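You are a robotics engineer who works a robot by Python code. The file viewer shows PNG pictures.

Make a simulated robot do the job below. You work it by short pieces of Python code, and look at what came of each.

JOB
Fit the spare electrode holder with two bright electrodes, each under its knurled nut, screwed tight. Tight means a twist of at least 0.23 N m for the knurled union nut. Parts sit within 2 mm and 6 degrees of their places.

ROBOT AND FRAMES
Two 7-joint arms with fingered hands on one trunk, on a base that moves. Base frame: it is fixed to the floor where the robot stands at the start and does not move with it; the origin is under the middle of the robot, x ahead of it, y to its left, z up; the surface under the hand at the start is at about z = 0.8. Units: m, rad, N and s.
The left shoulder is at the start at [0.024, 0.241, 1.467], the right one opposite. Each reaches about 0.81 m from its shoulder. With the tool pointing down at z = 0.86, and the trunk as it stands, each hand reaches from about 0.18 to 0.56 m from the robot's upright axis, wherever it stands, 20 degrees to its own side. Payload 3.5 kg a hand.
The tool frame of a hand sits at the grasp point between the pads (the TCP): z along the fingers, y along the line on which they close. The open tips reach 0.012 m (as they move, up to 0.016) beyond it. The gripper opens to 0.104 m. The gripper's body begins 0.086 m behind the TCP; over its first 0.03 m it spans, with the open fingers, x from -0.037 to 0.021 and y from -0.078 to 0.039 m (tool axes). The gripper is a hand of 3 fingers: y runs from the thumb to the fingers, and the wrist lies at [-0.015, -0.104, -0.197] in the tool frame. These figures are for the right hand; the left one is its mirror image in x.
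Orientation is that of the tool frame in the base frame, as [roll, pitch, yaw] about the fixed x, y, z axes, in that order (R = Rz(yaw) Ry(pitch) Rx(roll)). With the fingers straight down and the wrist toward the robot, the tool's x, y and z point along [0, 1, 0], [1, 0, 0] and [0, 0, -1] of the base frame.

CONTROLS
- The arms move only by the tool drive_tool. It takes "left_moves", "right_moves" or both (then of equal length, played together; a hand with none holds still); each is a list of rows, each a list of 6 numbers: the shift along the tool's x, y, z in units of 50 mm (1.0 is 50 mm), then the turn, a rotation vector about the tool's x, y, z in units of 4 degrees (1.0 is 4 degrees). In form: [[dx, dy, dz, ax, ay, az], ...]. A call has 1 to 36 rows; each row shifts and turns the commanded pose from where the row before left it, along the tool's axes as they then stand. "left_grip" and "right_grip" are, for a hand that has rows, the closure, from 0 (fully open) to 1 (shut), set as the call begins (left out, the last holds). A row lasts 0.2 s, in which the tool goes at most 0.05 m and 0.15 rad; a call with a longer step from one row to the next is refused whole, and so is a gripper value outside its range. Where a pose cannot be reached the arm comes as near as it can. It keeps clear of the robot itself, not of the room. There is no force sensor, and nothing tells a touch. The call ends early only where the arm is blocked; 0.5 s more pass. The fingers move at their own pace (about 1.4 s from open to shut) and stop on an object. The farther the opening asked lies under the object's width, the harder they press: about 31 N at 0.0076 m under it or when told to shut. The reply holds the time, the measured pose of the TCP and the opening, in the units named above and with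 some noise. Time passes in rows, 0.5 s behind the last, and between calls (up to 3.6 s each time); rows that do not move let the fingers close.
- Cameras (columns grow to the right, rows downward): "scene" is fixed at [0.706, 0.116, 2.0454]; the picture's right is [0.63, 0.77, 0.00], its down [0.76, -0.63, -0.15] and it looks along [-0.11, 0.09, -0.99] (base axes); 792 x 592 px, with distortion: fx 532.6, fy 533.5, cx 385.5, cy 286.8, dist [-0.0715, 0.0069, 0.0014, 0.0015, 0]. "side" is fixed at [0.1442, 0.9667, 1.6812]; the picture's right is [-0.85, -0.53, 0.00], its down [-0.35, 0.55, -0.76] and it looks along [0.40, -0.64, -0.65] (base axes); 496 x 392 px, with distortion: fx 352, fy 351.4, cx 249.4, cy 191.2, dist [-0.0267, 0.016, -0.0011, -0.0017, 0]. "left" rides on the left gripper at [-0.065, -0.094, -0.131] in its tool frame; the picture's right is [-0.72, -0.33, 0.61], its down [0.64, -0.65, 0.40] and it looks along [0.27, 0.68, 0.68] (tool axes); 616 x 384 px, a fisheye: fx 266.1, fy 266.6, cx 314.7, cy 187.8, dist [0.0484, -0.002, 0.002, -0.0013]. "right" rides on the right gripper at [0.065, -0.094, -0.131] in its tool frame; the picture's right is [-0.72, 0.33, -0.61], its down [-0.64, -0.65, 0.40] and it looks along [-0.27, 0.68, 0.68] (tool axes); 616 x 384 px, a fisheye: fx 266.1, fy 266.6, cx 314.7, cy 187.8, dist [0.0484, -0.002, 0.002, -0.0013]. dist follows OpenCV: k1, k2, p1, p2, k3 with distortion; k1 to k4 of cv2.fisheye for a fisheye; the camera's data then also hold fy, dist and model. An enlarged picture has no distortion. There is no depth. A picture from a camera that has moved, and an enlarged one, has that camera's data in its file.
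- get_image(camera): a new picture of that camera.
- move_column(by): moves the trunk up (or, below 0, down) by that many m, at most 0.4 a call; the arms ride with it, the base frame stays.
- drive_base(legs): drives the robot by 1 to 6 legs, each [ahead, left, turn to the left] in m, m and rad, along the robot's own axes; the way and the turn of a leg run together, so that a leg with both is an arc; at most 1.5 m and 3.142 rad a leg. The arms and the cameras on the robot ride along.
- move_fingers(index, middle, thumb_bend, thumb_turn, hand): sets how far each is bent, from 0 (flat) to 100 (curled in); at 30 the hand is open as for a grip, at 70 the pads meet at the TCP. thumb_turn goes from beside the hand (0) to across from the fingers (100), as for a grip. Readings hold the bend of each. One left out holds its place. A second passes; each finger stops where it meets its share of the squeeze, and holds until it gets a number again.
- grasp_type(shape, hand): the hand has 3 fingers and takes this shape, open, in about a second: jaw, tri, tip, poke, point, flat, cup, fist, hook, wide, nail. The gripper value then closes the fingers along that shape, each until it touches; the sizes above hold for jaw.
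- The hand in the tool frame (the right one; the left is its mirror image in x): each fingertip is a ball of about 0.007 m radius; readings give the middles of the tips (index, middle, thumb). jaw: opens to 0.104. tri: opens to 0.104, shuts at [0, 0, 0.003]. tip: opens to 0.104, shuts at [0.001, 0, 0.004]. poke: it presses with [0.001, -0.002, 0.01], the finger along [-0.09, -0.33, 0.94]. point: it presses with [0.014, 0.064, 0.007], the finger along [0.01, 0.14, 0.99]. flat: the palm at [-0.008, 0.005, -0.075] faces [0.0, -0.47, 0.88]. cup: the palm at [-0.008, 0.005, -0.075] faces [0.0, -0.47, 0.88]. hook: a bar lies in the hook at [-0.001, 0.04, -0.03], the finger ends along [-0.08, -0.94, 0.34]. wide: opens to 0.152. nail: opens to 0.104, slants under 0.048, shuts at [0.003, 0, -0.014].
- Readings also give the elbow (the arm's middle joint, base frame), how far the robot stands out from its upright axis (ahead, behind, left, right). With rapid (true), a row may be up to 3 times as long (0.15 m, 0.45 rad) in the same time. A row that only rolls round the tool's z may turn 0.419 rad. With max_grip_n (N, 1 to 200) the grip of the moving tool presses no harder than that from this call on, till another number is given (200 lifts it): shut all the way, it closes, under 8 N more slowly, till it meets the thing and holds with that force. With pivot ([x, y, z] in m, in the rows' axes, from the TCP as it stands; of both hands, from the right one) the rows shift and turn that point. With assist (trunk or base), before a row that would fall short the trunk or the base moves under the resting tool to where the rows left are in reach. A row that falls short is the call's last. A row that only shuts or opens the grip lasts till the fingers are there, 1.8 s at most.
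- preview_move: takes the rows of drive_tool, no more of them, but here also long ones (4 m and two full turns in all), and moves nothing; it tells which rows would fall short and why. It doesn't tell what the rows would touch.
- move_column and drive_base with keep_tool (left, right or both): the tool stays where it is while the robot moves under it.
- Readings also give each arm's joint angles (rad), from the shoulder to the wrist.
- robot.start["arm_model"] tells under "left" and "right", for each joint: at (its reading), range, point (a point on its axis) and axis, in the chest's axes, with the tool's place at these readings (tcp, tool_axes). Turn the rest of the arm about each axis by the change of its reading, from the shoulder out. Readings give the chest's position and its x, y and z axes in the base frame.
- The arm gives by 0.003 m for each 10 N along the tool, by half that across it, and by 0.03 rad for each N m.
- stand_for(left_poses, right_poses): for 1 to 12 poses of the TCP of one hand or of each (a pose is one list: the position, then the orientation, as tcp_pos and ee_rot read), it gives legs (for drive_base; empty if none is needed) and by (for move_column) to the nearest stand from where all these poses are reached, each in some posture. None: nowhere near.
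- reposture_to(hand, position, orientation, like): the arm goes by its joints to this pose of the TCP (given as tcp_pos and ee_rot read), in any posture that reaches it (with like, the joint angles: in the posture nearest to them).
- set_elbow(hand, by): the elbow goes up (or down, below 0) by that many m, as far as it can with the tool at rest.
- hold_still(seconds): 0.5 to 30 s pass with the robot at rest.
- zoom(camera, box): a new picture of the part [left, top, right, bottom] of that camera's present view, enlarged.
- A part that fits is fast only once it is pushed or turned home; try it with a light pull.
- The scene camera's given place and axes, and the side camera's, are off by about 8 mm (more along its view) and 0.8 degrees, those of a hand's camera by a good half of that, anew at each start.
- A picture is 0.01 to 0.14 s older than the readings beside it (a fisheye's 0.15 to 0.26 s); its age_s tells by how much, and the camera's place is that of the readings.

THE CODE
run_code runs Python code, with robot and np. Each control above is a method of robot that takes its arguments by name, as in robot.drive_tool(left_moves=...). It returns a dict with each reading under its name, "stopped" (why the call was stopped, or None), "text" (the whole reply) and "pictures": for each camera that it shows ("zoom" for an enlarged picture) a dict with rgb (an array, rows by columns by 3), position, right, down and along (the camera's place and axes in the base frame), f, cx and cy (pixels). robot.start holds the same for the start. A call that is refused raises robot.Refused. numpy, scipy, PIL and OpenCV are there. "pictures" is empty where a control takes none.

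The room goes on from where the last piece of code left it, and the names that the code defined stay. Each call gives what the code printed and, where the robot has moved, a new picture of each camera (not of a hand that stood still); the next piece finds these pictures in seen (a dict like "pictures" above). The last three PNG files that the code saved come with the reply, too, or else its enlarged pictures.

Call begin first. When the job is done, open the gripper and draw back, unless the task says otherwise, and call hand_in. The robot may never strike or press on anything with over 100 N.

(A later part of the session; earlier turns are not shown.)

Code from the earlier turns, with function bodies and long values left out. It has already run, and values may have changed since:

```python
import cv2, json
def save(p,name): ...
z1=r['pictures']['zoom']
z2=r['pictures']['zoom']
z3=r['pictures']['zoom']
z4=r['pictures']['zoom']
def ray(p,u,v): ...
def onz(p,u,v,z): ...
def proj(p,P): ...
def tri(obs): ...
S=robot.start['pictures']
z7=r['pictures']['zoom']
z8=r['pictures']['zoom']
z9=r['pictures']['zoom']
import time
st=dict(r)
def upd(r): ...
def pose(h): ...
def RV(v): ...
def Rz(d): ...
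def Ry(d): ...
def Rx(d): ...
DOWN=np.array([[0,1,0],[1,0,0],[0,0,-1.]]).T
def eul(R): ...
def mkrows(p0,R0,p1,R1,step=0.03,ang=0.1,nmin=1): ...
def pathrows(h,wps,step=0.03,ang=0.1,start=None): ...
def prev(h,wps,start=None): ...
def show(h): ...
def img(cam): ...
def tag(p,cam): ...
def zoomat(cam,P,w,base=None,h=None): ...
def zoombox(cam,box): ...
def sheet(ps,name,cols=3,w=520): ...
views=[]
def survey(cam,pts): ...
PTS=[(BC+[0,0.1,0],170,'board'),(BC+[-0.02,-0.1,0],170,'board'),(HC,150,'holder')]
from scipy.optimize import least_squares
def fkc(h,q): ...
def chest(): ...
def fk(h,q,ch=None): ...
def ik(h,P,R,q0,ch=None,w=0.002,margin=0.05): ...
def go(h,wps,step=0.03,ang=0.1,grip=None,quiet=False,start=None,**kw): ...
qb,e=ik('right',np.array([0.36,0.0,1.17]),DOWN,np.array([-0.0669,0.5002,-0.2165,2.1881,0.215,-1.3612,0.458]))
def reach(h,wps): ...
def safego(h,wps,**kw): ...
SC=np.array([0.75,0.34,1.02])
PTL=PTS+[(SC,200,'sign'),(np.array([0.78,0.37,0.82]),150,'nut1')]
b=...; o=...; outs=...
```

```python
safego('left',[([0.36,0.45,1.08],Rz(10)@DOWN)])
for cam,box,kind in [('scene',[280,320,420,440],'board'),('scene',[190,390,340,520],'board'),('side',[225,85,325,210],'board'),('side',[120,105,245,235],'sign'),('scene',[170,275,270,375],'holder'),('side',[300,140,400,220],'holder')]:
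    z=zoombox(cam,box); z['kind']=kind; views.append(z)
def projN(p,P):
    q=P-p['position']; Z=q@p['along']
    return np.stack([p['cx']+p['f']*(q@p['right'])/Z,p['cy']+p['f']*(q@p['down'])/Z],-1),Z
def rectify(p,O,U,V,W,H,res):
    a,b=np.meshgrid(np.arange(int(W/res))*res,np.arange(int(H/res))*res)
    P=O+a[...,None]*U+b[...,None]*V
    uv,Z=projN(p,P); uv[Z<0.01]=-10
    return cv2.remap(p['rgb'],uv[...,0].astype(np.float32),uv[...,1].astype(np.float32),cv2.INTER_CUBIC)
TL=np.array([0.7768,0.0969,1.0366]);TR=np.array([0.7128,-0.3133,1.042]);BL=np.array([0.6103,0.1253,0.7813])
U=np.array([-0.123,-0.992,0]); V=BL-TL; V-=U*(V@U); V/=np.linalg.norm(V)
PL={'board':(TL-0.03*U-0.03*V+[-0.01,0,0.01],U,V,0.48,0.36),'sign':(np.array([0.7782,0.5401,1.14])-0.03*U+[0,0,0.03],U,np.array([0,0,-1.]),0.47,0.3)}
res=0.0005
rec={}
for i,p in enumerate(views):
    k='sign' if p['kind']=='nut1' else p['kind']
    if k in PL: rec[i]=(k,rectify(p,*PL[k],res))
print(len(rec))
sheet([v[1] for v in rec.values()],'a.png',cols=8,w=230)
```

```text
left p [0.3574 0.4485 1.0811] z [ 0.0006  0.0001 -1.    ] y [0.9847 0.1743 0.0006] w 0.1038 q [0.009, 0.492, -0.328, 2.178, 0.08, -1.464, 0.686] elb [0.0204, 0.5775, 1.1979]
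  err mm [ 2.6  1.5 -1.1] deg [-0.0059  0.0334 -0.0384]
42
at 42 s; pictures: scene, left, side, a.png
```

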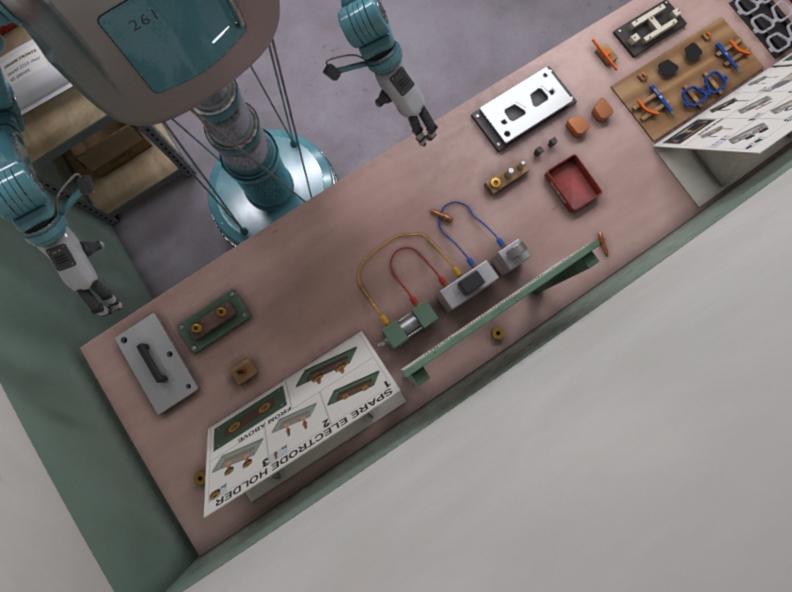

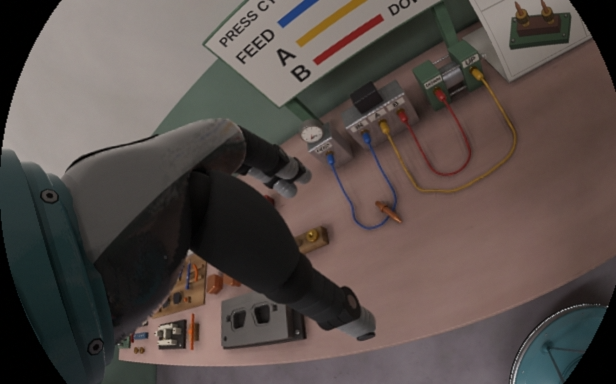

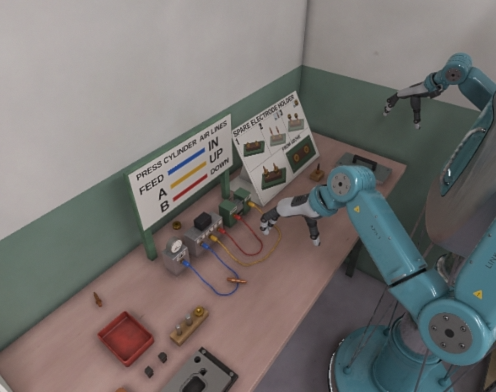

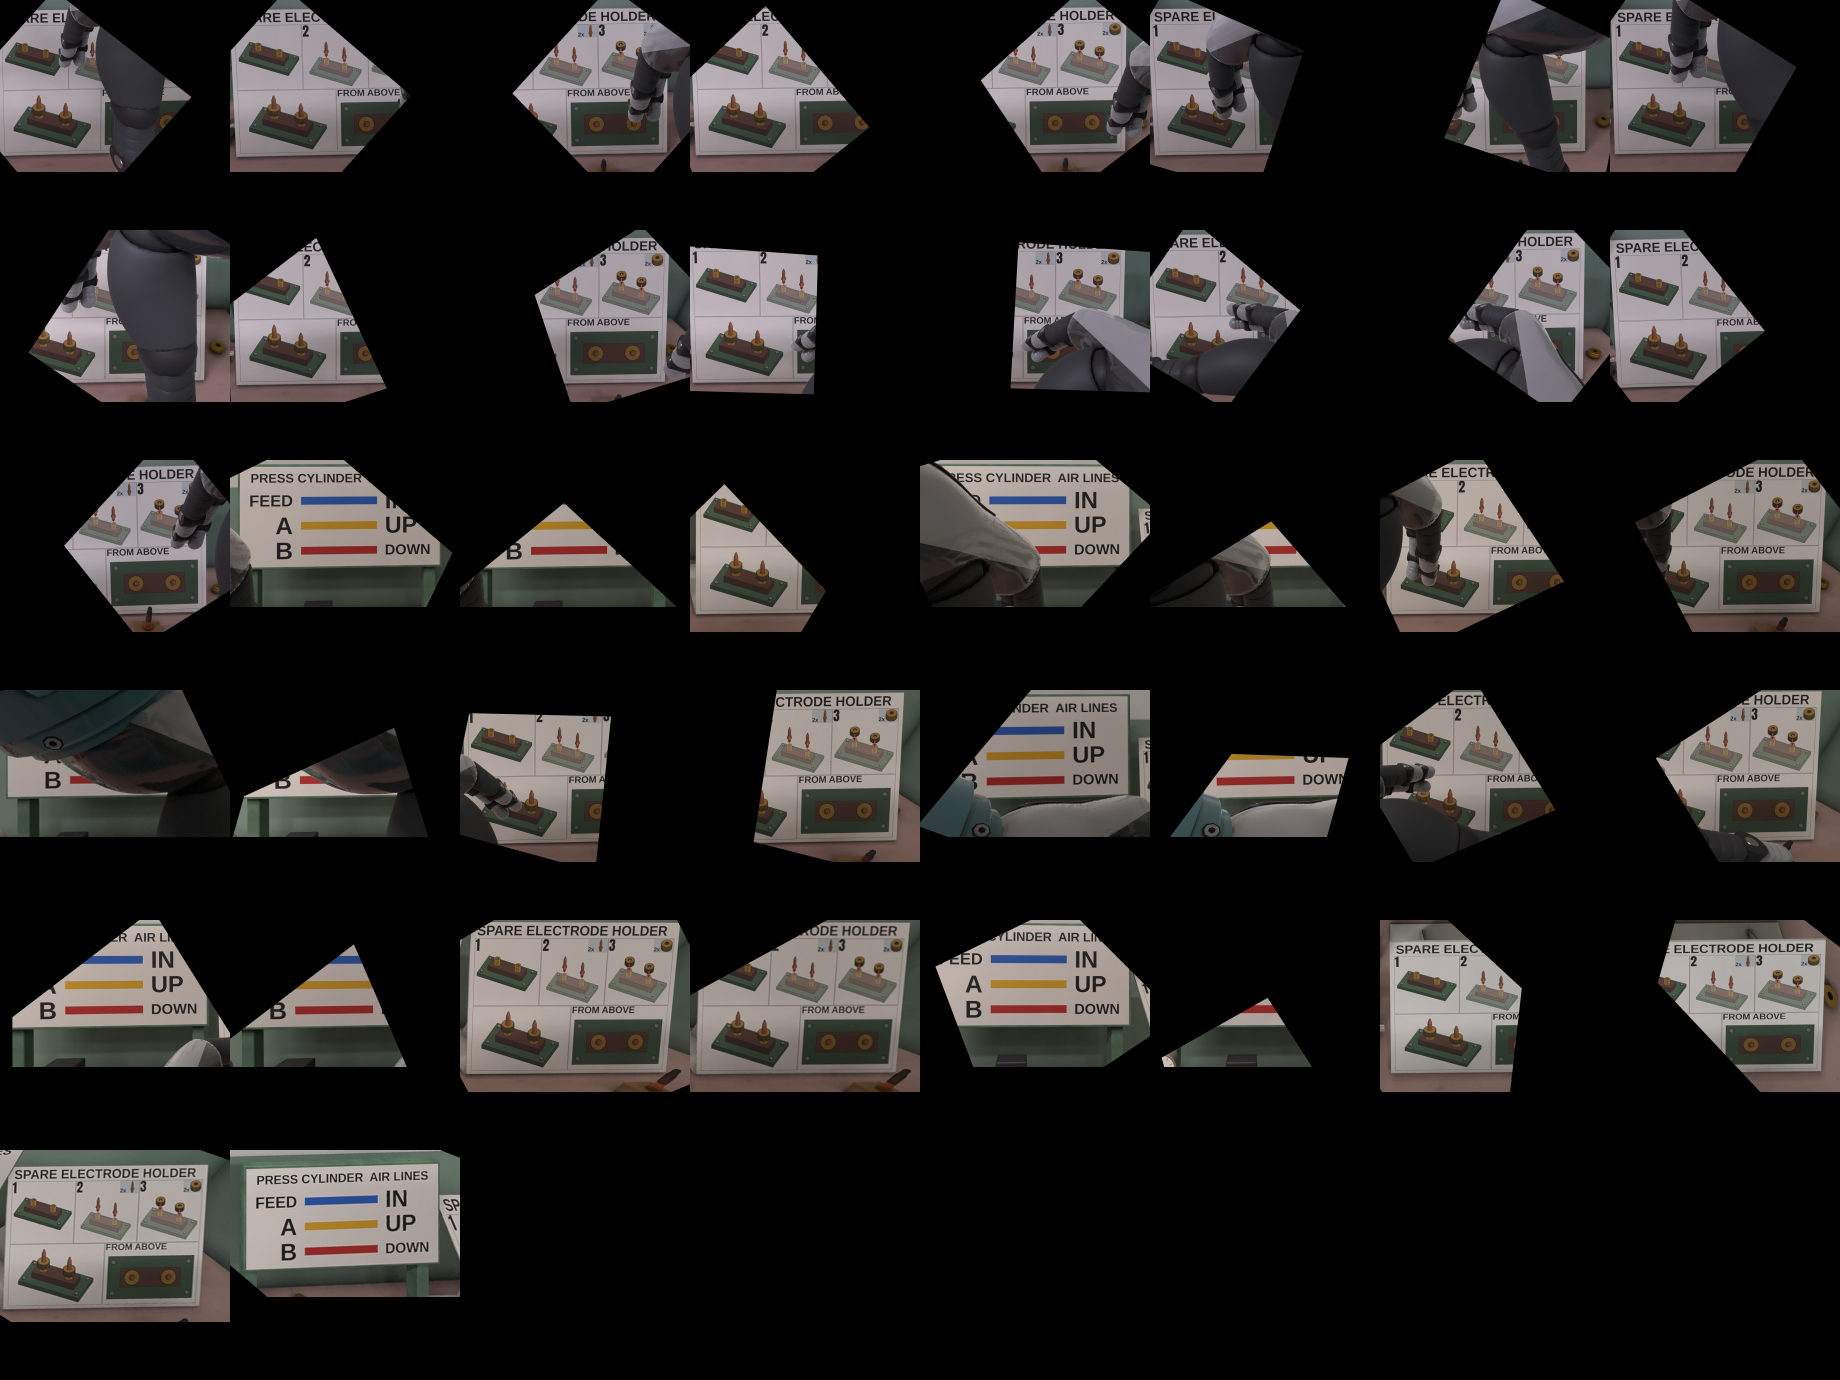

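```python
sift=cv2.SIFT_create(nfeatures=1500,contrastThreshold=0.02)
F={}
for i,(k,im) in rec.items():
    g=cv2.cvtColor(im,cv2.COLOR_RGB2GRAY); m=cv2.erode((g>0).astype(np.uint8),np.ones((25,25)))
    g=cv2.normalize(g,None,0,255,cv2.NORM_MINMAX)
    kp,de=sift.detectAndCompute(g,m)
    if de is not None and len(kp)>10: F[i]=(k,np.array([a.pt for a in kp]),de)
bf=cv2.BFMatcher(); M=[]
rng=np.random.default_rng(0)
ids=list(F)
for a in ids:
  for b in ids:
    if b<=a or F[a][0]!=F[b][0]: continue
    if np.linalg.norm(views[a]['position']-views[b]['position'])<0.01: continue
    mm=[m for m,n in bf.knnMatch(F[a][2],F[b][2],k=2) if m.distance<0.7*n.distance]
    if len(mm)<15: continue
    A=F[a][1][[m.queryIdx for m in mm]];B=F[b][1][[m.trainIdx for m in mm]]
    ok=np.linalg.norm(A-B,axis=1)<90; A=A[ok];B=B[ok]
    if len(A)<15: continue
    Hm,inl=cv2.findHomography(A,B,cv2.RANSAC,1.2)
    if Hm is None or inl.sum()<15: continue
    idx=rng.permutation(np.where(inl[:,0])[0])[:25]
    O,Uu,Vv,_,_=PL[F[a][0]]
    def cd(p,X):
        P=O+X[:,:1]*res*Uu+X[:,1:]*res*Vv-p['position']
        d=P@np.array([p['right'],p['down'],p['along']]).T
        return d/np.linalg.norm(d,axis=1)[:,None]
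    M.append((a,b,F[a][0],cd(views[a],A[idx]),cd(views[b],B[idx])))
print(len(M))
CAMS=['left','right','scene','side']
def campose(p,x):
    C=np.array([p['right'],p['down'],p['along']]).T; j=CAMS.index(p['cam'])*6
    return p['position']+C@x[j:j+3],C@RV(x[j+3:j+6])
def planes(x):
    out={}
    for n,k in enumerate(['board','sign']):
        O,Uu,Vv,W,H=PL[k]; N=np.cross(Uu,Vv); a=x[24+3*n:27+3*n]
        nn=N+a[0]*Uu+a[1]*Vv; nn/=np.linalg.norm(nn); out[k]=(O+Uu*W/2+Vv*H/2+N*a[2],nn)
    return out
def resid(x,detail=False):
    pl=planes(x); cp={i:campose(views[i],x) for i in ids}; out=[]
    for a,b,k,da,db in M:
        c,n=pl[k]; X=[]
        for i,d in((a,da),(b,db)):
            o,C=cp[i]; D=d@C.T; X.append(o+D*(((c-o)@n)/(D@n))[:,None])
        out.append((X[0]-X[1])*1000)
    if detail: return out
    return np.r_[np.concatenate(out).ravel(),x[:24]/0.008*1.0]
s=least_squares(resid,np.zeros(30),loss='soft_l1',f_scale=0.5,x_scale=0.01)
xc=s.x
for j,c in enumerate(CAMS): print(c,xc[6*j:6*j+3]*1000,np.degrees(xc[6*j+3:6*j+6]))
print(planes(xc))
D=resid(xc,True); per={}
for (a,b,*_),d in zip(M,D):
    e=np.linalg.norm(d,axis=1).mean(); per.setdefault(a,[]).append(e); per.setdefault(b,[]).append(e)
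print({(i,views[i]['cam']):round(float(np.median(v)),2) for i,v in sorted(per.items())})
```

```text
349
left [ 6.6017 -0.8684  1.7624] [-0.5335 -0.9494 -0.5465]
right [12.5639 -1.2351 -6.8024] [-0.1249 -1.0295 -0.1536]
scene [ 10.1282   7.9792 -26.7404] [ 1.0335 -0.1158 -1.6735]
side [  3.9718  -9.5165 -18.8712] [ 0.0214 -0.2336 -0.8349]
{'board': (array([ 0.6567, -0.101 ,  0.9229]), array([ 0.8553, -0.0734, -0.513 ])), 'sign': (array([0.7467, 0.3375, 1.02  ]), array([ 0.9974, -0.071 , -0.0123]))}
{(0, 'right'): 7.4, (1, 'right'): 2.83, (2, 'right'): 2.59, (4, 'right'): 2.75, (5, 'right'): 1.88, (7, 'right'): 2.17, (8, 'right'): 4.23, (10, 'right'): 1.89, (11, 'right'): 1.58, (13, 'right'): 2.42, (14, 'right'): 2.91, (16, 'right'): 2.84, (17, 'right'): 1.83, (19, 'right'): 3.12, (20, 'right'): 1.86, (22, 'right'): 3.13, (23, 'right'): 2.08, (25, 'left'): 2.17, (27, 'left'): 4.58, (28, 'left'): 1.63, (30, 'left'): 2.72, (31, 'left'): 3.07, (35, 'left'): 2.5, (36, 'left'): 2.3, (38, 'left'): 1.6, (39, 'left'): 2.52, (40, 'left'): 2.08, (41, 'left'): 1.82, (42, 'left'): 1.66, (44, 'left'): 2.07, (45, 'left'): 1.93, (46, 'left'): 4.77, (48, 'scene'): 1.9, (49, 'scene'): 1.67, (50, 'side'): 1.81, (51, 'side'): 1.37}
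at 42 s; pictures: none, as the robot has not moved
```

```python
stn={}; 
for i in ids:
    key=None
    for k_,(pp,cm) in stn.items():
        if cm==views[i]['cam'] and np.linalg.norm(pp-views[i]['position'])<0.004: key=k_
    if key is None: key=len(stn); stn[key]=(views[i]['position'],views[i]['cam'])
    views[i]['stn']=key
NS=len(stn); print(NS)
def resid2(y,detail=False,sp=0.002,sr=0.004):
    x=y[:30]; pl=planes(x); cp={}
    e=y[30:].reshape(NS,6)
    for i in ids:
        o,C=campose(views[i],x); k=views[i]['stn']; cp[i]=(o+e[k,:3],RV(e[k,3:])@C)
    out=[]
    for a,b,k,da,db in M:
        c,n=pl[k]; X=[]
        for i,d in((a,da),(b,db)):
            o,C=cp[i]; D=d[:10]@C.T; X.append(o+D*(((c-o)@n)/(D@n))[:,None])
        out.append((X[0]-X[1])*1000)
    if detail: return out
    return np.r_[np.concatenate(out).ravel(),x[:24]/0.008*0.5,(e[:,:3]/sp*0.5).ravel(),(e[:,3:]/sr*0.5).ravel()]
t=time.time()
s2=least_squares(resid2,np.r_[xc,np.zeros(NS*6)],loss='soft_l1',f_scale=0.5,x_scale=0.01,max_nfev=25)
print(time.time()-t)
y=s2.x
for j,c in enumerate(CAMS): print(c,y[6*j:6*j+3]*1000,np.degrees(y[6*j+3:6*j+6]))
print(planes(y))
for k in range(NS): print(k,stn[k][1],stn[k][0],y[30+6*k:33+6*k]*1000,np.degrees(y[33+6*k:36+6*k]))
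D=resid2(y,True); per={}
for (a,b,*_),d in zip(M,D):
    e=np.linalg.norm(d,axis=1).mean(); per.setdefault(a,[]).append(e); per.setdefault(b,[]).append(e)
print({(i,views[i]['stn']):round(float(np.median(v)),2) for i,v in sorted(per.items())})
```

```text
17
22.39052176475525
left [0.7377 1.0649 4.5274] [-0.0378  0.0289 -0.1063]
right [ 1.084  -1.4265 -2.7777] [-0.0697  0.0911  0.1838]
scene [ 2.5659 -3.9509  0.1447] [ 0.2495  0.1291 -0.6921]
side [ 0.3041 -1.9944  1.3905] [0.3857 0.0319 0.0305]
{'board': (array([ 0.6508, -0.1002,  0.9268]), array([ 0.8611, -0.0912, -0.5002])), 'sign': (array([0.7451, 0.3377, 1.02  ]), array([ 0.9963, -0.0856, -0.0006]))}
0 right [0.4196 0.1077 1.2163] [-0.7054 -9.9665 -0.9395] [-0.0834 -0.0221 -0.0745]
1 right [ 0.2648 -0.0899  1.1815] [2.9236 4.8591 0.5271] [-0.0114 -0.0224 -0.0786]
2 right [ 0.2834 -0.0558  1.1668] [-1.1845  1.0622 -0.096 ] [ 0.0497 -0.0714  0.0711]
3 right [ 0.2857 -0.1018  1.1811] [ 0.87    1.415  -0.1365] [ 0.002   0.0501 -0.0127]
4 right [0.2539 0.0402 1.3028] [ 0.3788  0.2018 -1.8089] [-0.1108  0.1476  0.0764]
5 right [0.3595 0.0253 1.1508] [-1.3154 -0.3774  1.8481] [0.0986 0.0655 0.4332]
6 right [ 0.3156 -0.0539  1.1384] [-1.3298  0.8572 -1.0899] [-0.6782  0.0904  0.1495]
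7 right [ 0.3016 -0.0308  1.0878] [-0.5203  0.0559 -0.318 ] [ 0.1559  0.0062 -0.2447]
8 right [ 0.2543 -0.033   1.0583] [0.341  0.6781 2.8853] [ 0.9049 -0.2561 -0.1546]
9 left [0.2325 0.3385 1.1861] [ 1.0804 -1.6081 -0.0857] [-0.083  -0.0461 -0.025 ]
10 left [0.3137 0.2535 1.129 ] [ 0.4658 -1.0497  1.2952] [-0.1113 -0.0039 -0.0789]
11 left [0.3046 0.1601 1.1556] [2.3549 0.9896 0.3752] [-0.0174  0.0796  0.3332]
12 left [0.3662 0.1838 1.135 ] [-0.0958 -0.6256 -0.0127] [ 0.2568 -0.1701 -0.042 ]
13 left [0.3291 0.1887 1.0864] [-0.6511 -0.4058 -0.4035] [ 0.2362  0.0446 -0.2777]
14 left [0.3521 0.4023 1.0536] [-1.0992 -1.3754 -0.9215] [-0.1824 -0.0378  0.1417]
15 scene [0.706  0.116  2.0454] [-0.0735  0.26    0.0233] [0.0726 0.0141 0.0979]
16 side [0.1442 0.9667 1.6812] [ 0.0605 -0.1321  0.0358] [-0.0646 -0.0404 -0.011 ]
{(0, 0): 0.16, (1, 1): 0.14, (2, 1): 0.13, (4, 2): 0.14, (5, 2): 0.12, (7, 3): 0.15, (8, 3): 0.17, (10, 4): 0.16, (11, 4): 0.18, (13, 5): 0.15, (14, 5): 0.13, (16, 6): 0.15, (17, 6): 0.14, (19, 7): 0.14, (20, 7): 0.1, (22, 8): 0.15, (23, 8): 0.11, (25, 9): 0.12, (27, 10): 0.17, (28, 10): 0.11, (30, 11): 0.13, (31, 11): 0.14, (35, 12): 0.17, (36, 12): 0.15, (38, 12): 0.11, (39, 12): 0.1, (40, 13): 0.14, (41, 13): 0.15, (42, 13): 0.13, (44, 14): 0.21, (45, 14): 0.29, (46, 14): 0.11, (48, 15): 0.24, (49, 15): 0.23, (50, 16): 0.28, (51, 16): 0.2}
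at 42 s; pictures: none, as the robot has not moved
```

```python
def hold(t=1.5):
    return upd(robot.hold_still(seconds=t))
hold(1); show('left'); show('right')
safego('left',[([0.42,0.15,1.02],Rz(-40)@DOWN)])
for i in range(8):
    hold(0.5); print(st['time_s'],st['left_tcp_pos'],st['left_ee_rot'],st['right_tcp_pos'],st['chest position'],st['robot x, y, heading'])
```

```text
left p [0.3576 0.4486 1.0808] z [-0.0014 -0.0013 -1.    ] y [ 0.9847  0.1743 -0.0016] w 0.1038 q [0.009, 0.492, -0.326, 2.178, 0.082, -1.464, 0.686] elb [0.0201, 0.5804, 1.1969]
right p [ 0.2677 -0.168   1.1232] z [ 0.0002  0.0052 -1.    ] y [ 0.9391 -0.3436 -0.0016] w 0.104 q [-0.377, 0.344, 0.354, 2.45, 0.278, -1.51, 0.353] elb [-0.085, -0.149, 1.1995]
left p [0.424  0.1506 1.0189] z [ 0.0011  0.0069 -1.    ] y [ 0.7669 -0.6417 -0.0036] w 0.1038 q [0.532, 0.033, -0.892, 1.36, 0.304, -1.04, 0.185] elb [0.159, 0.4262, 1.2141]
  err mm [-4.  -0.6  1.1] deg [-0.3957  0.063  -0.0771]
46.2 [0.4236, 0.1499, 1.0197] [-3.139, -0.008, 0.877] [0.2677, -0.168, 1.1232] [-0.0255, 0.203, 1.4681] [-0.0277, 0.2018, 0.005]
46.7 [0.4235, 0.15, 1.0196] [-3.139, -0.008, 0.877] [0.2677, -0.168, 1.1232] [-0.0255, 0.2031, 1.4681] [-0.0277, 0.2018, 0.005]
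47.2 [0.4235, 0.15, 1.0196] [-3.139, -0.008, 0.877] [0.2676, -0.168, 1.1232] [-0.0255, 0.2031, 1.4681] [-0.0277, 0.2018, 0.005]
47.7 [0.4235, 0.15, 1.0196] [-3.139, -0.008, 0.877] [0.2676, -0.1679, 1.1232] [-0.0255, 0.2031, 1.4681] [-0.0277, 0.2018, 0.005]
48.2 [0.4235, 0.15, 1.0196] [-3.139, -0.008, 0.877] [0.2676, -0.1679, 1.1232] [-0.0255, 0.2031, 1.4681] [-0.0277, 0.2018, 0.005]
48.7 [0.4235, 0.15, 1.0196] [-3.139, -0.008, 0.877] [0.2676, -0.1679, 1.1232] [-0.0255, 0.2031, 1.4681] [-0.0277, 0.2018, 0.005]
49.2 [0.4235, 0.15, 1.0196] [-3.139, -0.008, 0.877] [0.2676, -0.1679, 1.1232] [-0.0255, 0.2031, 1.4681] [-0.0277, 0.2018, 0.005]
49.7 [0.4235, 0.15, 1.0196] [-3.139, -0.008, 0.877] [0.2677, -0.1679, 1.1232] [-0.0255, 0.2031, 1.4681] [-0.0277, 0.2018, 0.005]
at 50 s; pictures: scene, left, side
```

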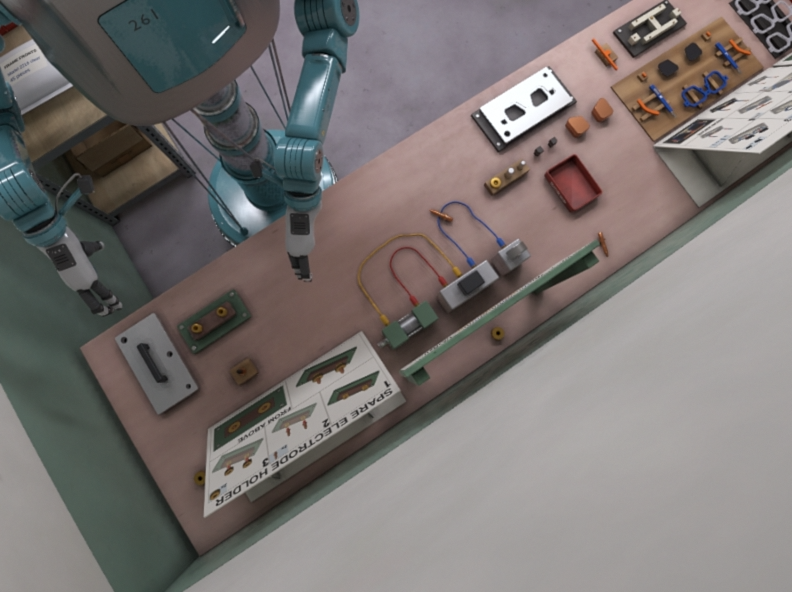

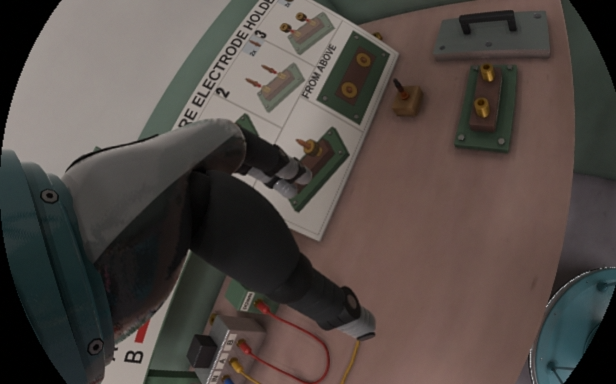

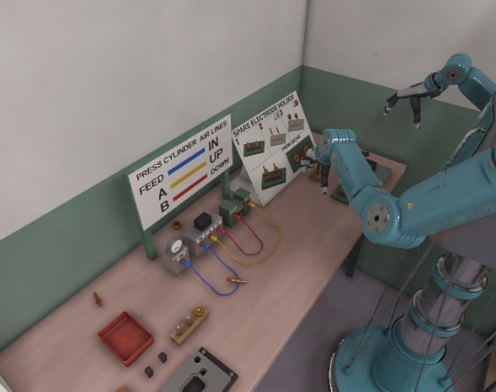

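```python
views_old=views; views=[p for p in views_old if p['cam'] in('scene','side')]
survey('left',PTL); survey('right',PTS)
for P,R in [([0.45,0.12,1.0],Rz(-10)@Rx(-45)@DOWN),([0.45,0.1,1.0],Rz(15)@Rx(-80)@DOWN),([0.40,0.0,0.96],Rz(-35)@Rx(-30)@DOWN),([0.48,0.35,0.95],Rz(25)@Rx(-70)@DOWN),([0.42,0.30,1.0],Rz(-10)@DOWN),([0.40,0.22,1.0],Rz(-25)@Ry(-25)@DOWN),([0.36,0.45,1.08],Rz(10)@DOWN)]:
    if safego('left',[(P,R)],quiet=True):
        hold(1.2); survey('left',PTL)
for P,R in [([0.36,-0.15,1.05],DOWN),([0.40,-0.1,1.05],Rz(30)@DOWN),([0.40,-0.08,1.02],Rz(-35)@DOWN),([0.42,-0.05,1.0],Rz(-25)@Rx(45)@DOWN),([0.45,0.0,1.0],Rz(-40)@Rx(80)@DOWN),([0.38,-0.12,0.98],Rz(-10)@Ry(-25)@DOWN),([0.45,0.1,1.08],Rz(10)@DOWN),([0.30,-0.15,1.1],Rz(-20)@DOWN)]:
    if safego('right',[(P,R)],quiet=True):
        hold(1.2); survey('right',PTS+[(SC,200,'sign')])
PL={'board':(TL-0.03*U-0.03*V+[-0.02,0,0.015],U,V,0.48,0.36),'sign':(np.array([0.762,0.5401,1.14])-0.03*U+[0,0,0.03],np.array([-0.0856,-0.9963,0]),np.array([0,0,-1.]),0.47,0.3)}
def buildM():
    global rec,F,M,ids
    rec={};F={};M=[]
    for i,p in enumerate(views):
        k='sign' if p['kind']=='nut1' else p['kind']
        if k in PL: rec[i]=(k,rectify(p,*PL[k],res))
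    for i,(k,im) in rec.items():
        g=cv2.cvtColor(im,cv2.COLOR_RGB2GRAY); m=cv2.erode((g>0).astype(np.uint8),np.ones((25,25)))
        g=cv2.normalize(g,None,0,255,cv2.NORM_MINMAX)
        kp,de=sift.detectAndCompute(g,m)
        if de is not None and len(kp)>10: F[i]=(k,np.array([a.pt for a in kp]),de)
    ids=list(F)
    for a in ids:
      for b in ids:
        if b<=a or F[a][0]!=F[b][0]: continue
        if np.linalg.norm(views[a]['position']-views[b]['position'])<0.01: continue
        mm=[m for m,n in bf.knnMatch(F[a][2],F[b][2],k=2) if m.distance<0.7*n.distance]
        if len(mm)<15: continue
        A=F[a][1][[m.queryIdx for m in mm]];B=F[b][1][[m.trainIdx for m in mm]]
        ok=np.linalg.norm(A-B,axis=1)<90; A=A[ok];B=B[ok]
        if len(A)<15: continue
        Hm,inl=cv2.findHomography(A,B,cv2.RANSAC,1.2)
        if Hm is None or inl.sum()<15: continue
        idx=rng.permutation(np.where(inl[:,0])[0])[:25]
        O,Uu,Vv,_,_=PL[F[a][0]]
        def cd(p,X):
            P=O+X[:,:1]*res*Uu+X[:,1:]*res*Vv-p['position']
            d=P@np.array([p['right'],p['down'],p['along']]).T
            return d/np.linalg.norm(d,axis=1)[:,None]
        M.append((a,b,F[a][0],cd(views[a],A[idx]),cd(views[b],B[idx])))
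buildM(); print(len(M))
s=least_squares(resid,np.zeros(30),loss='soft_l1',f_scale=0.3,x_scale=0.01)
xc=s.x
for j,c in enumerate(CAMS): print(c,xc[6*j:6*j+3]*1000,np.degrees(xc[6*j+3:6*j+6]))
print(planes(xc))
D=resid(xc,True); per={}
for (a,b,*_),d in zip(M,D):
    e=np.linalg.norm(d,axis=1).mean(); per.setdefault(a,[]).append(e); per.setdefault(b,[]).append(e)
print({(i,views[i]['cam']):round(float(np.median(v)),2) for i,v in sorted(per.items())})
sheet([img('left'),img('right')],'a.png',cols=2,w=300)
```

```text
left hand would fall short: row 8, 9 (row 8: the arm would meet the robot's body; short by 0.004 m and 0.035 rad; the last pose is in reach with the trunk moved by -0.1 m; with assist the robot looks for a place from which the rows are in reach)
478
left [1.7044 0.9129 1.9648] [-0.0147 -0.2951 -0.2344]
right [ 2.7579 -0.439  -3.6057] [ 0.0384 -0.1633  0.0751]
scene [ 3.5321 -2.8081 -4.7711] [ 0.47    0.1744 -1.0837]
side [ 4.1962 -4.9438 -6.1408] [ 0.2655 -0.1892 -0.1286]
{'board': (array([ 0.6511, -0.1015,  0.925 ]), array([ 0.8608, -0.0861, -0.5016])), 'sign': (array([0.7447, 0.3358, 1.02  ]), array([ 0.9967, -0.0817, -0.0024]))}
{(0, 'scene'): 0.75, (1, 'scene'): 0.61, (2, 'side'): 0.68, (3, 'side'): 0.75, (6, 'left'): 1.86, (7, 'left'): 1.8, (11, 'right'): 0.98, (12, 'right'): 0.94, (14, 'left'): 1.44, (15, 'left'): 1.42, (17, 'left'): 2.69, (18, 'left'): 2.22, (19, 'left'): 0.9, (20, 'left'): 0.72, (21, 'left'): 1.15, (23, 'left'): 0.92, (24, 'left'): 0.9, (25, 'left'): 1.13, (27, 'left'): 1.12, (28, 'left'): 0.94, (30, 'left'): 1.02, (31, 'left'): 1.09, (35, 'left'): 2.17, (37, 'right'): 0.76, (38, 'right'): 0.65, (40, 'right'): 1.78, (41, 'right'): 1.61, (43, 'right'): 1.16, (44, 'right'): 1.02, (46, 'right'): 1.37, (47, 'right'): 1.34, (49, 'right'): 1.2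, (50, 'right'): 0.7, (51, 'right'): 0.7, (53, 'right'): 1.85, (54, 'right'): 1.0, (55, 'right'): 0.9, (57, 'right'): 0.74, (58, 'right'): 0.63, (59, 'right'): 0.84, (60, 'right'): 1.0, (61, 'right'): 0.77}
at 99 s; pictures: scene, right, left, side, a.png
```

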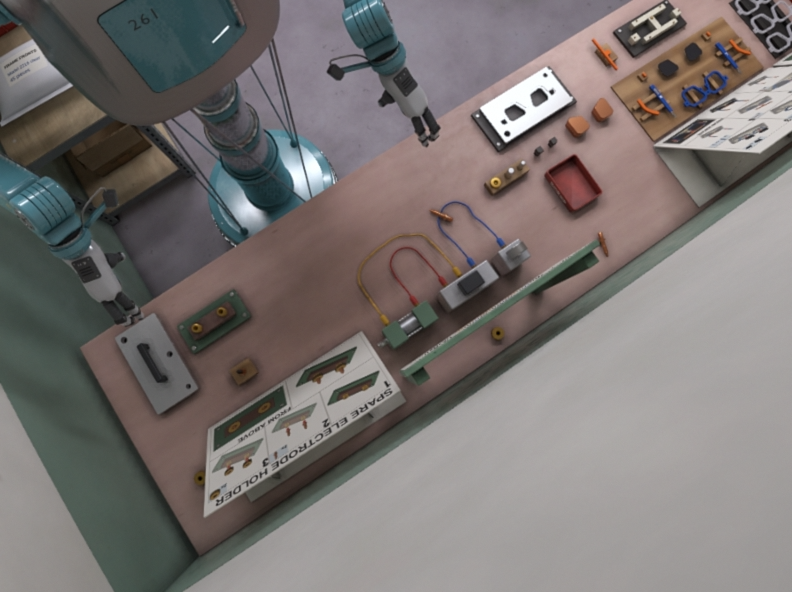

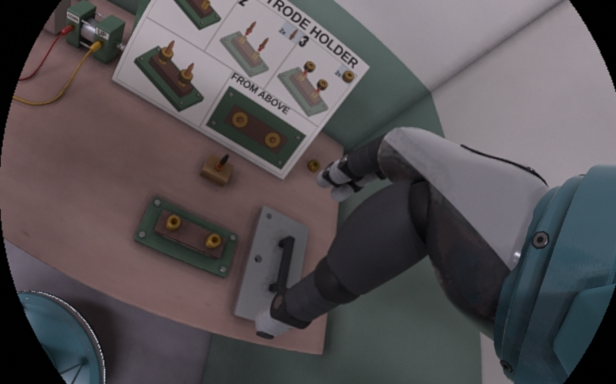

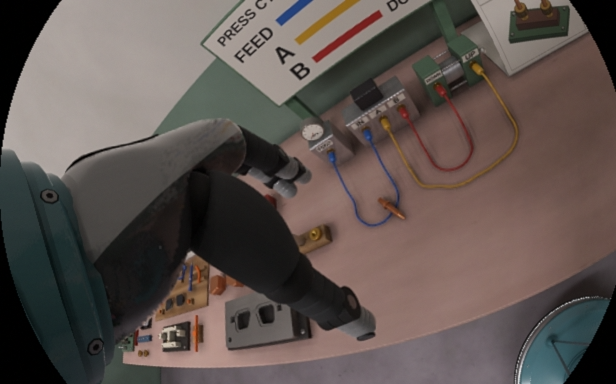

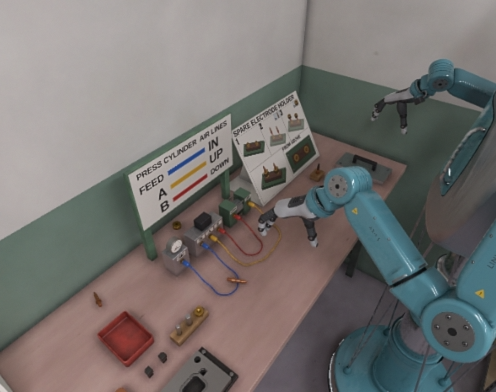

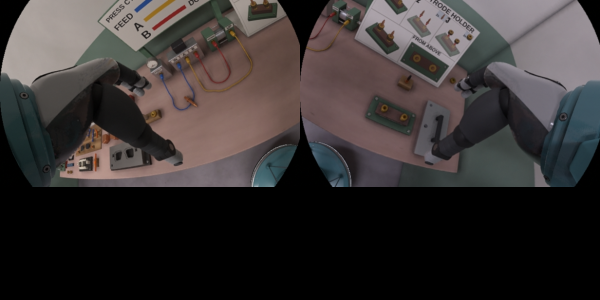

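```python
stn={}
for i in range(len(views)):
    key=None
    for k_,(pp,cm) in stn.items():
        if cm==views[i]['cam'] and np.linalg.norm(pp-views[i]['position'])<0.004: key=k_
    if key is None: key=len(stn); stn[key]=(views[i]['position'],views[i]['cam'])
    views[i]['stn']=key
NS=len(stn)
s2=least_squares(lambda y:resid2(y,sp=0.001,sr=0.003),np.r_[xc,np.zeros(NS*6)],loss='soft_l1',f_scale=0.5,x_scale=0.01,max_nfev=25)
y=s2.x
for j,c in enumerate(CAMS): print(c,y[6*j:6*j+3]*1000,np.degrees(y[6*j+3:6*j+6]))
print(planes(y))
for k in range(NS): print(k,stn[k][1],stn[k][0],y[30+6*k:33+6*k]*1000,np.degrees(y[33+6*k:36+6*k]))
for p in views[6::6]:
    if 'tcp' in p: P,R=p['tcp']; print(p['cam'],(p['position']-P)@R,p['along']@R)
hv=[i for i,p in enumerate(views) if p['kind']=='holder']; print(hv)
sheet([views[i] for i in hv],'a.png',cols=5,w=360)
```

```text
left [-0.2832  1.4807  2.7629] [ 0.0883 -0.0109 -0.1569]
right [ 0.6774 -0.9141 -3.4173] [ 0.0206 -0.0021  0.1611]
scene [ 2.7138 -4.8917 -1.1792] [ 0.3257  0.1831 -0.8607]
side [ 2.246  -2.5467 -1.2589] [ 0.3548 -0.0671 -0.0022]
{'board': (array([ 0.6498, -0.1014,  0.9259]), array([ 0.8613, -0.0888, -0.5003])), 'sign': (array([0.7438, 0.3359, 1.02  ]), array([ 0.9965, -0.0833, -0.0005]))}
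0 scene [0.706  0.116  2.0454] [-0.0223  0.0705  0.0276] [0.0504 0.0087 0.0555]
1 side [0.1442 0.9667 1.6812] [-0.0233 -0.0265  0.0414] [-0.0308 -0.0263  0.0073]
2 left [0.3089 0.1602 1.1489] [ 0.3896 -0.8163  0.58  ] [-0.0571 -0.0974 -0.0031]
3 right [ 0.2034 -0.0765  1.2547] [ 0.2543  0.6391 -0.6299] [ 0.0964 -0.0405 -0.0241]
4 left [0.3632 0.1818 1.1382] [ 0.065   0.0678 -0.8992] [-0.0149  0.0999 -0.0188]
5 left [0.3282 0.1885 1.0874] [-0.5536 -0.0486 -0.4002] [-0.0081 -0.1052  0.0147]
6 left [0.3504 0.4003 1.0566] [ 0.1066 -1.0705  0.9515] [0.0419 0.0364 0.0727]
7 left [0.3165 0.2513 1.1281] [-0.5336  0.2078  0.7827] [-0.0781 -0.0418 -0.0054]
8 left [0.2445 0.218  1.0772] [0.3363 0.3323 0.2267] [0.0336 0.024  0.0356]
9 left [0.2792 0.3724 1.2119] [ 0.2882 -0.2511 -0.5078] [-0.01    0.1577 -0.0095]
10 right [ 0.2687 -0.0884  1.1802] [-0.2682  0.1207  0.1881] [-0.0094 -0.0217 -0.0117]
11 right [ 0.2844 -0.0884  1.181 ] [0.7657 1.0599 1.5201] [-0.0201  0.0534  0.0832]
12 right [0.3597 0.028  1.1514] [ 0.2564 -0.7568  0.7041] [ 0.0224  0.0034 -0.0653]
13 right [ 0.316  -0.0523  1.1406] [-1.0232  1.0001 -0.7125] [-0.0305 -0.068   0.0305]
14 right [ 0.3011 -0.0317  1.0852] [-0.3971 -0.1305 -0.3408] [ 0.0088  0.0248 -0.0234]
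15 right [ 0.2557 -0.031   1.0639] [-0.3053 -0.0888 -0.0607] [-0.0292  0.0105 -0.0394]
16 right [0.3454 0.1499 1.2073] [-0.2883 -0.6659  0.0549] [-0.0293 -0.0223  0.0123]
17 right [ 0.2344 -0.0615  1.2339] [ 0.9291  0.3233 -1.1655] [-0.0019  0.0137 -0.0247]
left [-0.0644 -0.095  -0.1296] [0.265  0.6835 0.6802]
right [ 0.0644 -0.092  -0.131 ] [-0.2683  0.6842  0.6782]
left [-0.0656 -0.0944 -0.1303] [0.2683 0.6858 0.6766]
left [-0.0635 -0.0961 -0.1295] [0.268  0.6847 0.6777]
left [-0.0652 -0.0934 -0.1309] [0.2695 0.6827 0.6792]
left [-0.0644 -0.0945 -0.1318] [0.2671 0.6832 0.6795]
right [ 0.0648 -0.0941 -0.1313] [-0.2684  0.6832  0.6791]
right [ 0.0645 -0.0933 -0.1317] [-0.2707  0.6832  0.6783]
right [ 0.0651 -0.094  -0.1321] [-0.2675  0.6841  0.6787]
right [ 0.064  -0.0933 -0.1331] [-0.2678  0.6839  0.6787]
[4, 5, 8, 13, 16, 32, 39, 42, 45, 48, 52, 56, 62]
at 99 s; pictures: a.png
```

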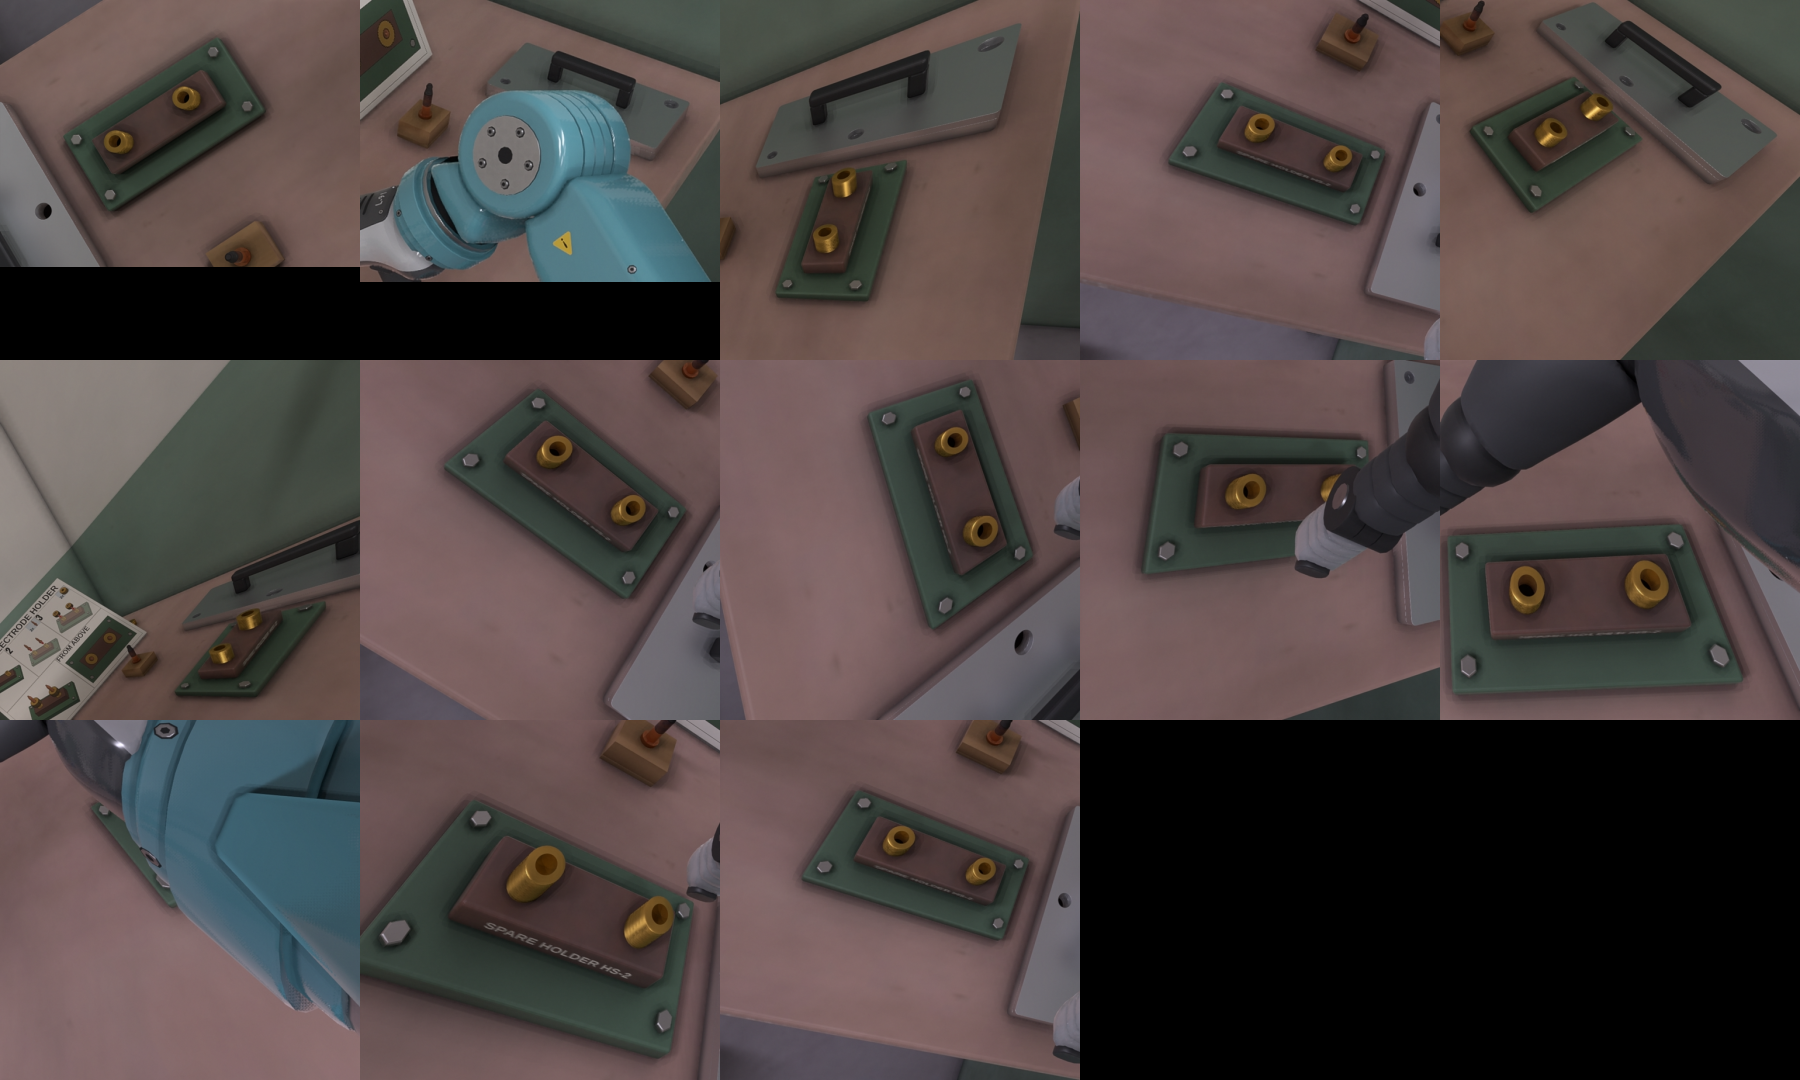

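```python
XC=y[:30].copy()
def cor(p,cam=None,e=None):
    if p.get('cor'): return p
    p=dict(p); p['cam']=cam or p['cam']
    o,C=campose(p,XC)
    if e is not None: o=o+e[:3]; C=RV(e[3:])@C
    p['position']=o;p['right'],p['down'],p['along']=C.T; p['cor']=True
    return p
_tag=tag
def tag(p,cam): return cor(_tag(p,cam))
E=y[30:].reshape(NS,6)
CV=[cor(p,e=E[p['stn']]) for p in views]
sc=cor(S['scene'],'scene');sd=cor(S['side'],'side')
z1,z2,z3,z4,z8,z9=[cor(z,'scene') for z in(z1,z2,z3,z4,z8,z9)]; z7=cor(z7,'side')
k=616/360
def S_(j,u,v): 
    p=CV[hv[j]]; k=max(p['rgb'].shape[:2])/360; return (p,(u-360*(j%5))*k,(v-360*(j//5))*k)
A,e=tri([S_(0,184,97),S_(3,1261,125),S_(6,556,450),S_(7,954,440),S_(8,1250,490),S_(9,1527,583),S_(11,546,863)]);print('sockL',A,e)
B,e=tri([S_(0,116,142),S_(3,1339,156),S_(6,630,509),S_(7,983,530),S_(9,1648,580),S_(11,658,914)]);print('sockR',B,e)
print('bolt',tri([S_(0,213,52),S_(3,1190,151),S_(6,471,460),S_(7,888,418),S_(8,1166,550),S_(11,396,932)]))
print('base corner bottom',tri([S_(6,444,467),S_(7,868,414),S_(8,1142,573),S_(3,1168,160)]))
za=zoombox('side',[135,195,215,275]); zb=zoombox('side',[185,170,265,250]); zc=zoombox('scene',[430,225,560,350])
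```

```text
sockL [ 0.3763 -0.087   0.8507] [0.0005, 0.0007, 0.0009, 0.0002, 0.0002, 0.0012, 0.0008]
sockR [ 0.3707 -0.1541  0.8495] [0.0006, 0.0006, 0.0007, 0.0002, 0.0002, 0.0009]
bolt (array([ 0.3505, -0.0491,  0.8168]), [0.0002, 0.0003, 0.0004, 0.0005, 0.0003, 0.0002])
base corner bottom (array([ 0.341 , -0.0389,  0.8087]), [0.001, 0.0, 0.0006, 0.0009])
at 99 s; pictures: 266_zoom.png, 267_zoom.png, 268_zoom.png
```

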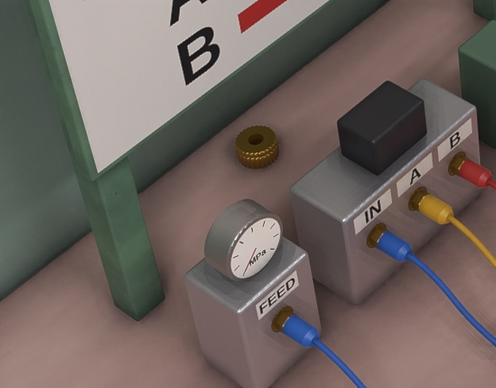

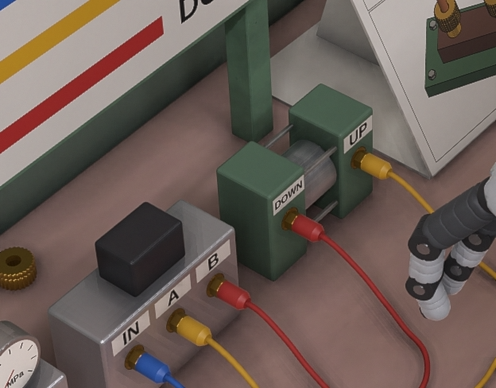

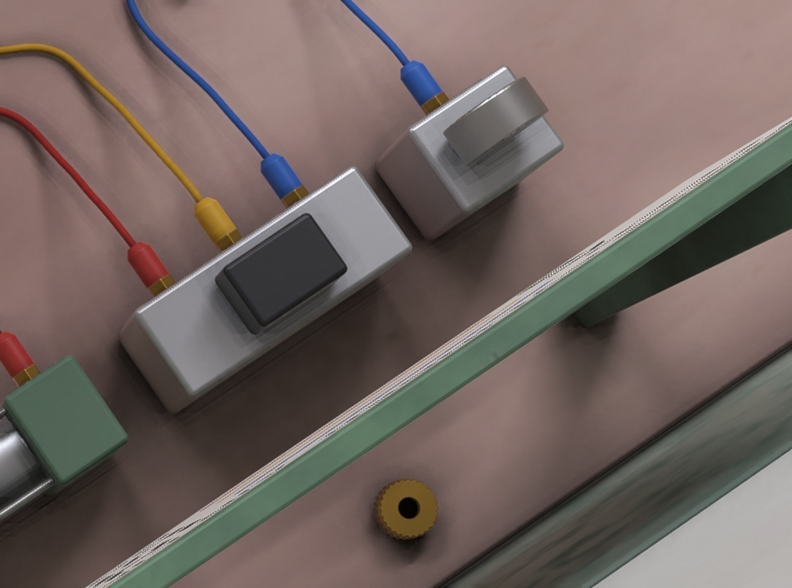

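```python
TH=np.arctan2(-0.0833,0.9965); print(np.degrees(TH))
RT=Rz(np.degrees(TH))   # table frame axes in base
def T(P): return RT.T@np.array(P)
def Bf(P): return RT@np.array(P)
def tt(n,obs):
    X,e=tri(obs); print(n,T(X),e); return X
N1=tt('nut1 top',[(za,256,139),(zc,409,508)])
tt('valve top FL',[(za,329,234),(zc,354,168)])
tt('valve top BL',[(za,291,187),(zc,411,247)])
tt('valve top FR',[(zb,236,232),(zc,137,311)])
tt('valve top BR',[(zb,184,201),(zc,191,394)])
tt('black top FL',[(za,375,148),(zc,306,213)])
tt('black top BL',[(za,338,121),(zc,347,268)])
tt('black top FR',[(za,423,105),(zc,223,271)])
tt('cyl top FL',[(zb,269,200),(zc,72,357)])
tt('cyl top BL',[(zb,218,169),(zc,127,438)])
tt('feed top FL',[(za,251,309),(zc,506,67)])
tt('feed top FR',[(za,308,253),(zc,411,129)])
zt=0.8
print('legL bottom',T(onz(za,140,321,zt)),T(onz(za,164,298,zt)),T(onz(za,113,304,zt)), 'scene',T(onz(zc,590,327,zt)),T(onz(zc,616,314,zt)))
print('legR bottom',T(onz(zb,255,146,zt)),T(onz(zb,273,132,zt)),T(onz(zb,232,133,zt)))
print('valve bottom',T(onz(za,357,307,zt)),T(onz(zc,174,414,zt)),T(onz(zc,120,341,zt)))
print('feed bottom',T(onz(zc,376,166,zt)),T(onz(zc,430,240,zt)))
print('table back',T(onz(zc,445,580,zt)),T(onz(zc,790,340,zt)),T(onz(za,0,302,zt)),T(onz(za,145,188,zt)))
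def onx(p,u,v,xt):
    o,d=ray(p,u,v); o=T(o);d=T(d); return o+d*(xt-o[0])/d[0]
xs=T(planes(XC)['sign'][0])[0]; print('sign face',xs)
print('sign BL',onx(za,96,175,xs),'TL',onx(sd,127,176,xs),'TR',onx(sd,230,117,xs),'BR',onx(z7,343,-5,xs))
print('sign top back',T(onz(z9,647,119,1.14)),T(onz(z9,638,107,1.14)),T(onz(z9,124,470,1.14)),T(onz(z9,113,454,1.14)))
print('leg top',T(onz(z9,643,165,1.13)),T(onz(z9,617,183,1.13)),T(onz(z9,165,491,1.13)),T(onz(z9,193,473,1.13)))
print('front edge',T(onz(sc,120,322,zt)),T(onz(sc,600,18,zt)),T(onz(sc,81,347,zt)),'corner',T(onz(z8,366,501,zt)))
print('nut2',T(onz(z8,371,250,0.815)))
print('e1',T(onz(z1,208,297,0.81)),T(onz(z1,378,368,0.807)))
print('e2',T(onz(z2,447,382,0.806)),T(onz(z2,392,205,0.808)))
print('socks',T(A),T(B))
print('robot',T(st['robot x, y, heading'][:2]+[0]))
```

```text
-4.778392333311817
nut1 top [0.7734 0.4464 0.8148] [0.0003, 0.0003]
valve top FL [0.6251 0.5101 0.8729] [0.0041, 0.0041]
valve top BL [0.6687 0.5045 0.8831] [0.0004, 0.0004]
valve top FR [0.6208 0.3787 0.8804] [0.0012, 0.0012]
valve top BR [0.6678 0.3774 0.8812] [0.0009, 0.0009]
black top FL [0.629  0.4654 0.911 ] [0.0005, 0.0005]
black top BL [0.6608 0.465  0.9157] [0.0005, 0.0005]
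black top FR [0.6303 0.418  0.9109] [0.0, 0.0]
cyl top FL [0.6223 0.3411 0.8804] [0.0005, 0.0005]
cyl top BL [0.6684 0.3405 0.8832] [0.0005, 0.0005]
feed top FL [0.6203 0.5909 0.8837] [0.0038, 0.0038]
feed top FR [0.6217 0.5375 0.8831] [0.0009, 0.0009]
legL bottom [0.7256 0.5988 0.8   ] [0.7275 0.5765 0.8   ] [0.7505 0.6001 0.8   ] scene [0.7512 0.5795 0.8   ] [0.7531 0.5944 0.8   ]
legR bottom [0.7253 0.237  0.8   ] [0.7246 0.2159 0.8   ] [0.7496 0.2361 0.8   ]
valve bottom [0.6206 0.5055 0.8   ] [0.6704 0.3789 0.8   ] [0.6248 0.3774 0.8   ]
feed bottom [0.6232 0.5376 0.8   ] [0.6698 0.5381 0.8   ]
table back [0.8137 0.4439 0.8   ] [0.8128 0.6599 0.8   ] [0.8113 0.6437 0.8   ] [0.8128 0.518  0.8   ]
sign face 0.7132148590730422
sign BL [0.7132 0.6074 0.9535] TL [0.7132 0.6093 1.1527] TR [0.7132 0.2111 1.1418] BR [0.7132 0.2387 0.9556]
sign top back [0.7264 0.619  1.14  ] [0.7165 0.619  1.14  ] [0.7236 0.2005 1.14  ] [0.7113 0.2003 1.14  ]
leg top [0.7504 0.6025 1.13  ] [0.7506 0.5806 1.13  ] [0.7498 0.2153 1.13  ] [0.7504 0.2368 1.13  ]
front edge [ 0.2545 -0.2831  0.8   ] [0.2515 1.1675 0.8   ] [ 0.253  -0.3933  0.8   ] corner [ 0.8127 -0.3968  0.8   ]
nut2 [ 0.6679 -0.3007  0.815 ]
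e1 [0.4414 0.4819 0.81  ] [0.4919 0.5157 0.807 ]
e2 [0.7733 0.7763 0.806 ] [0.7152 0.7967 0.808 ]
socks [ 0.3822 -0.0553  0.8507] [ 0.3822 -0.1227  0.8495]
robot [-0.0444  0.1988  0.    ]
at 99 s; pictures: none, as the robot has not moved
```

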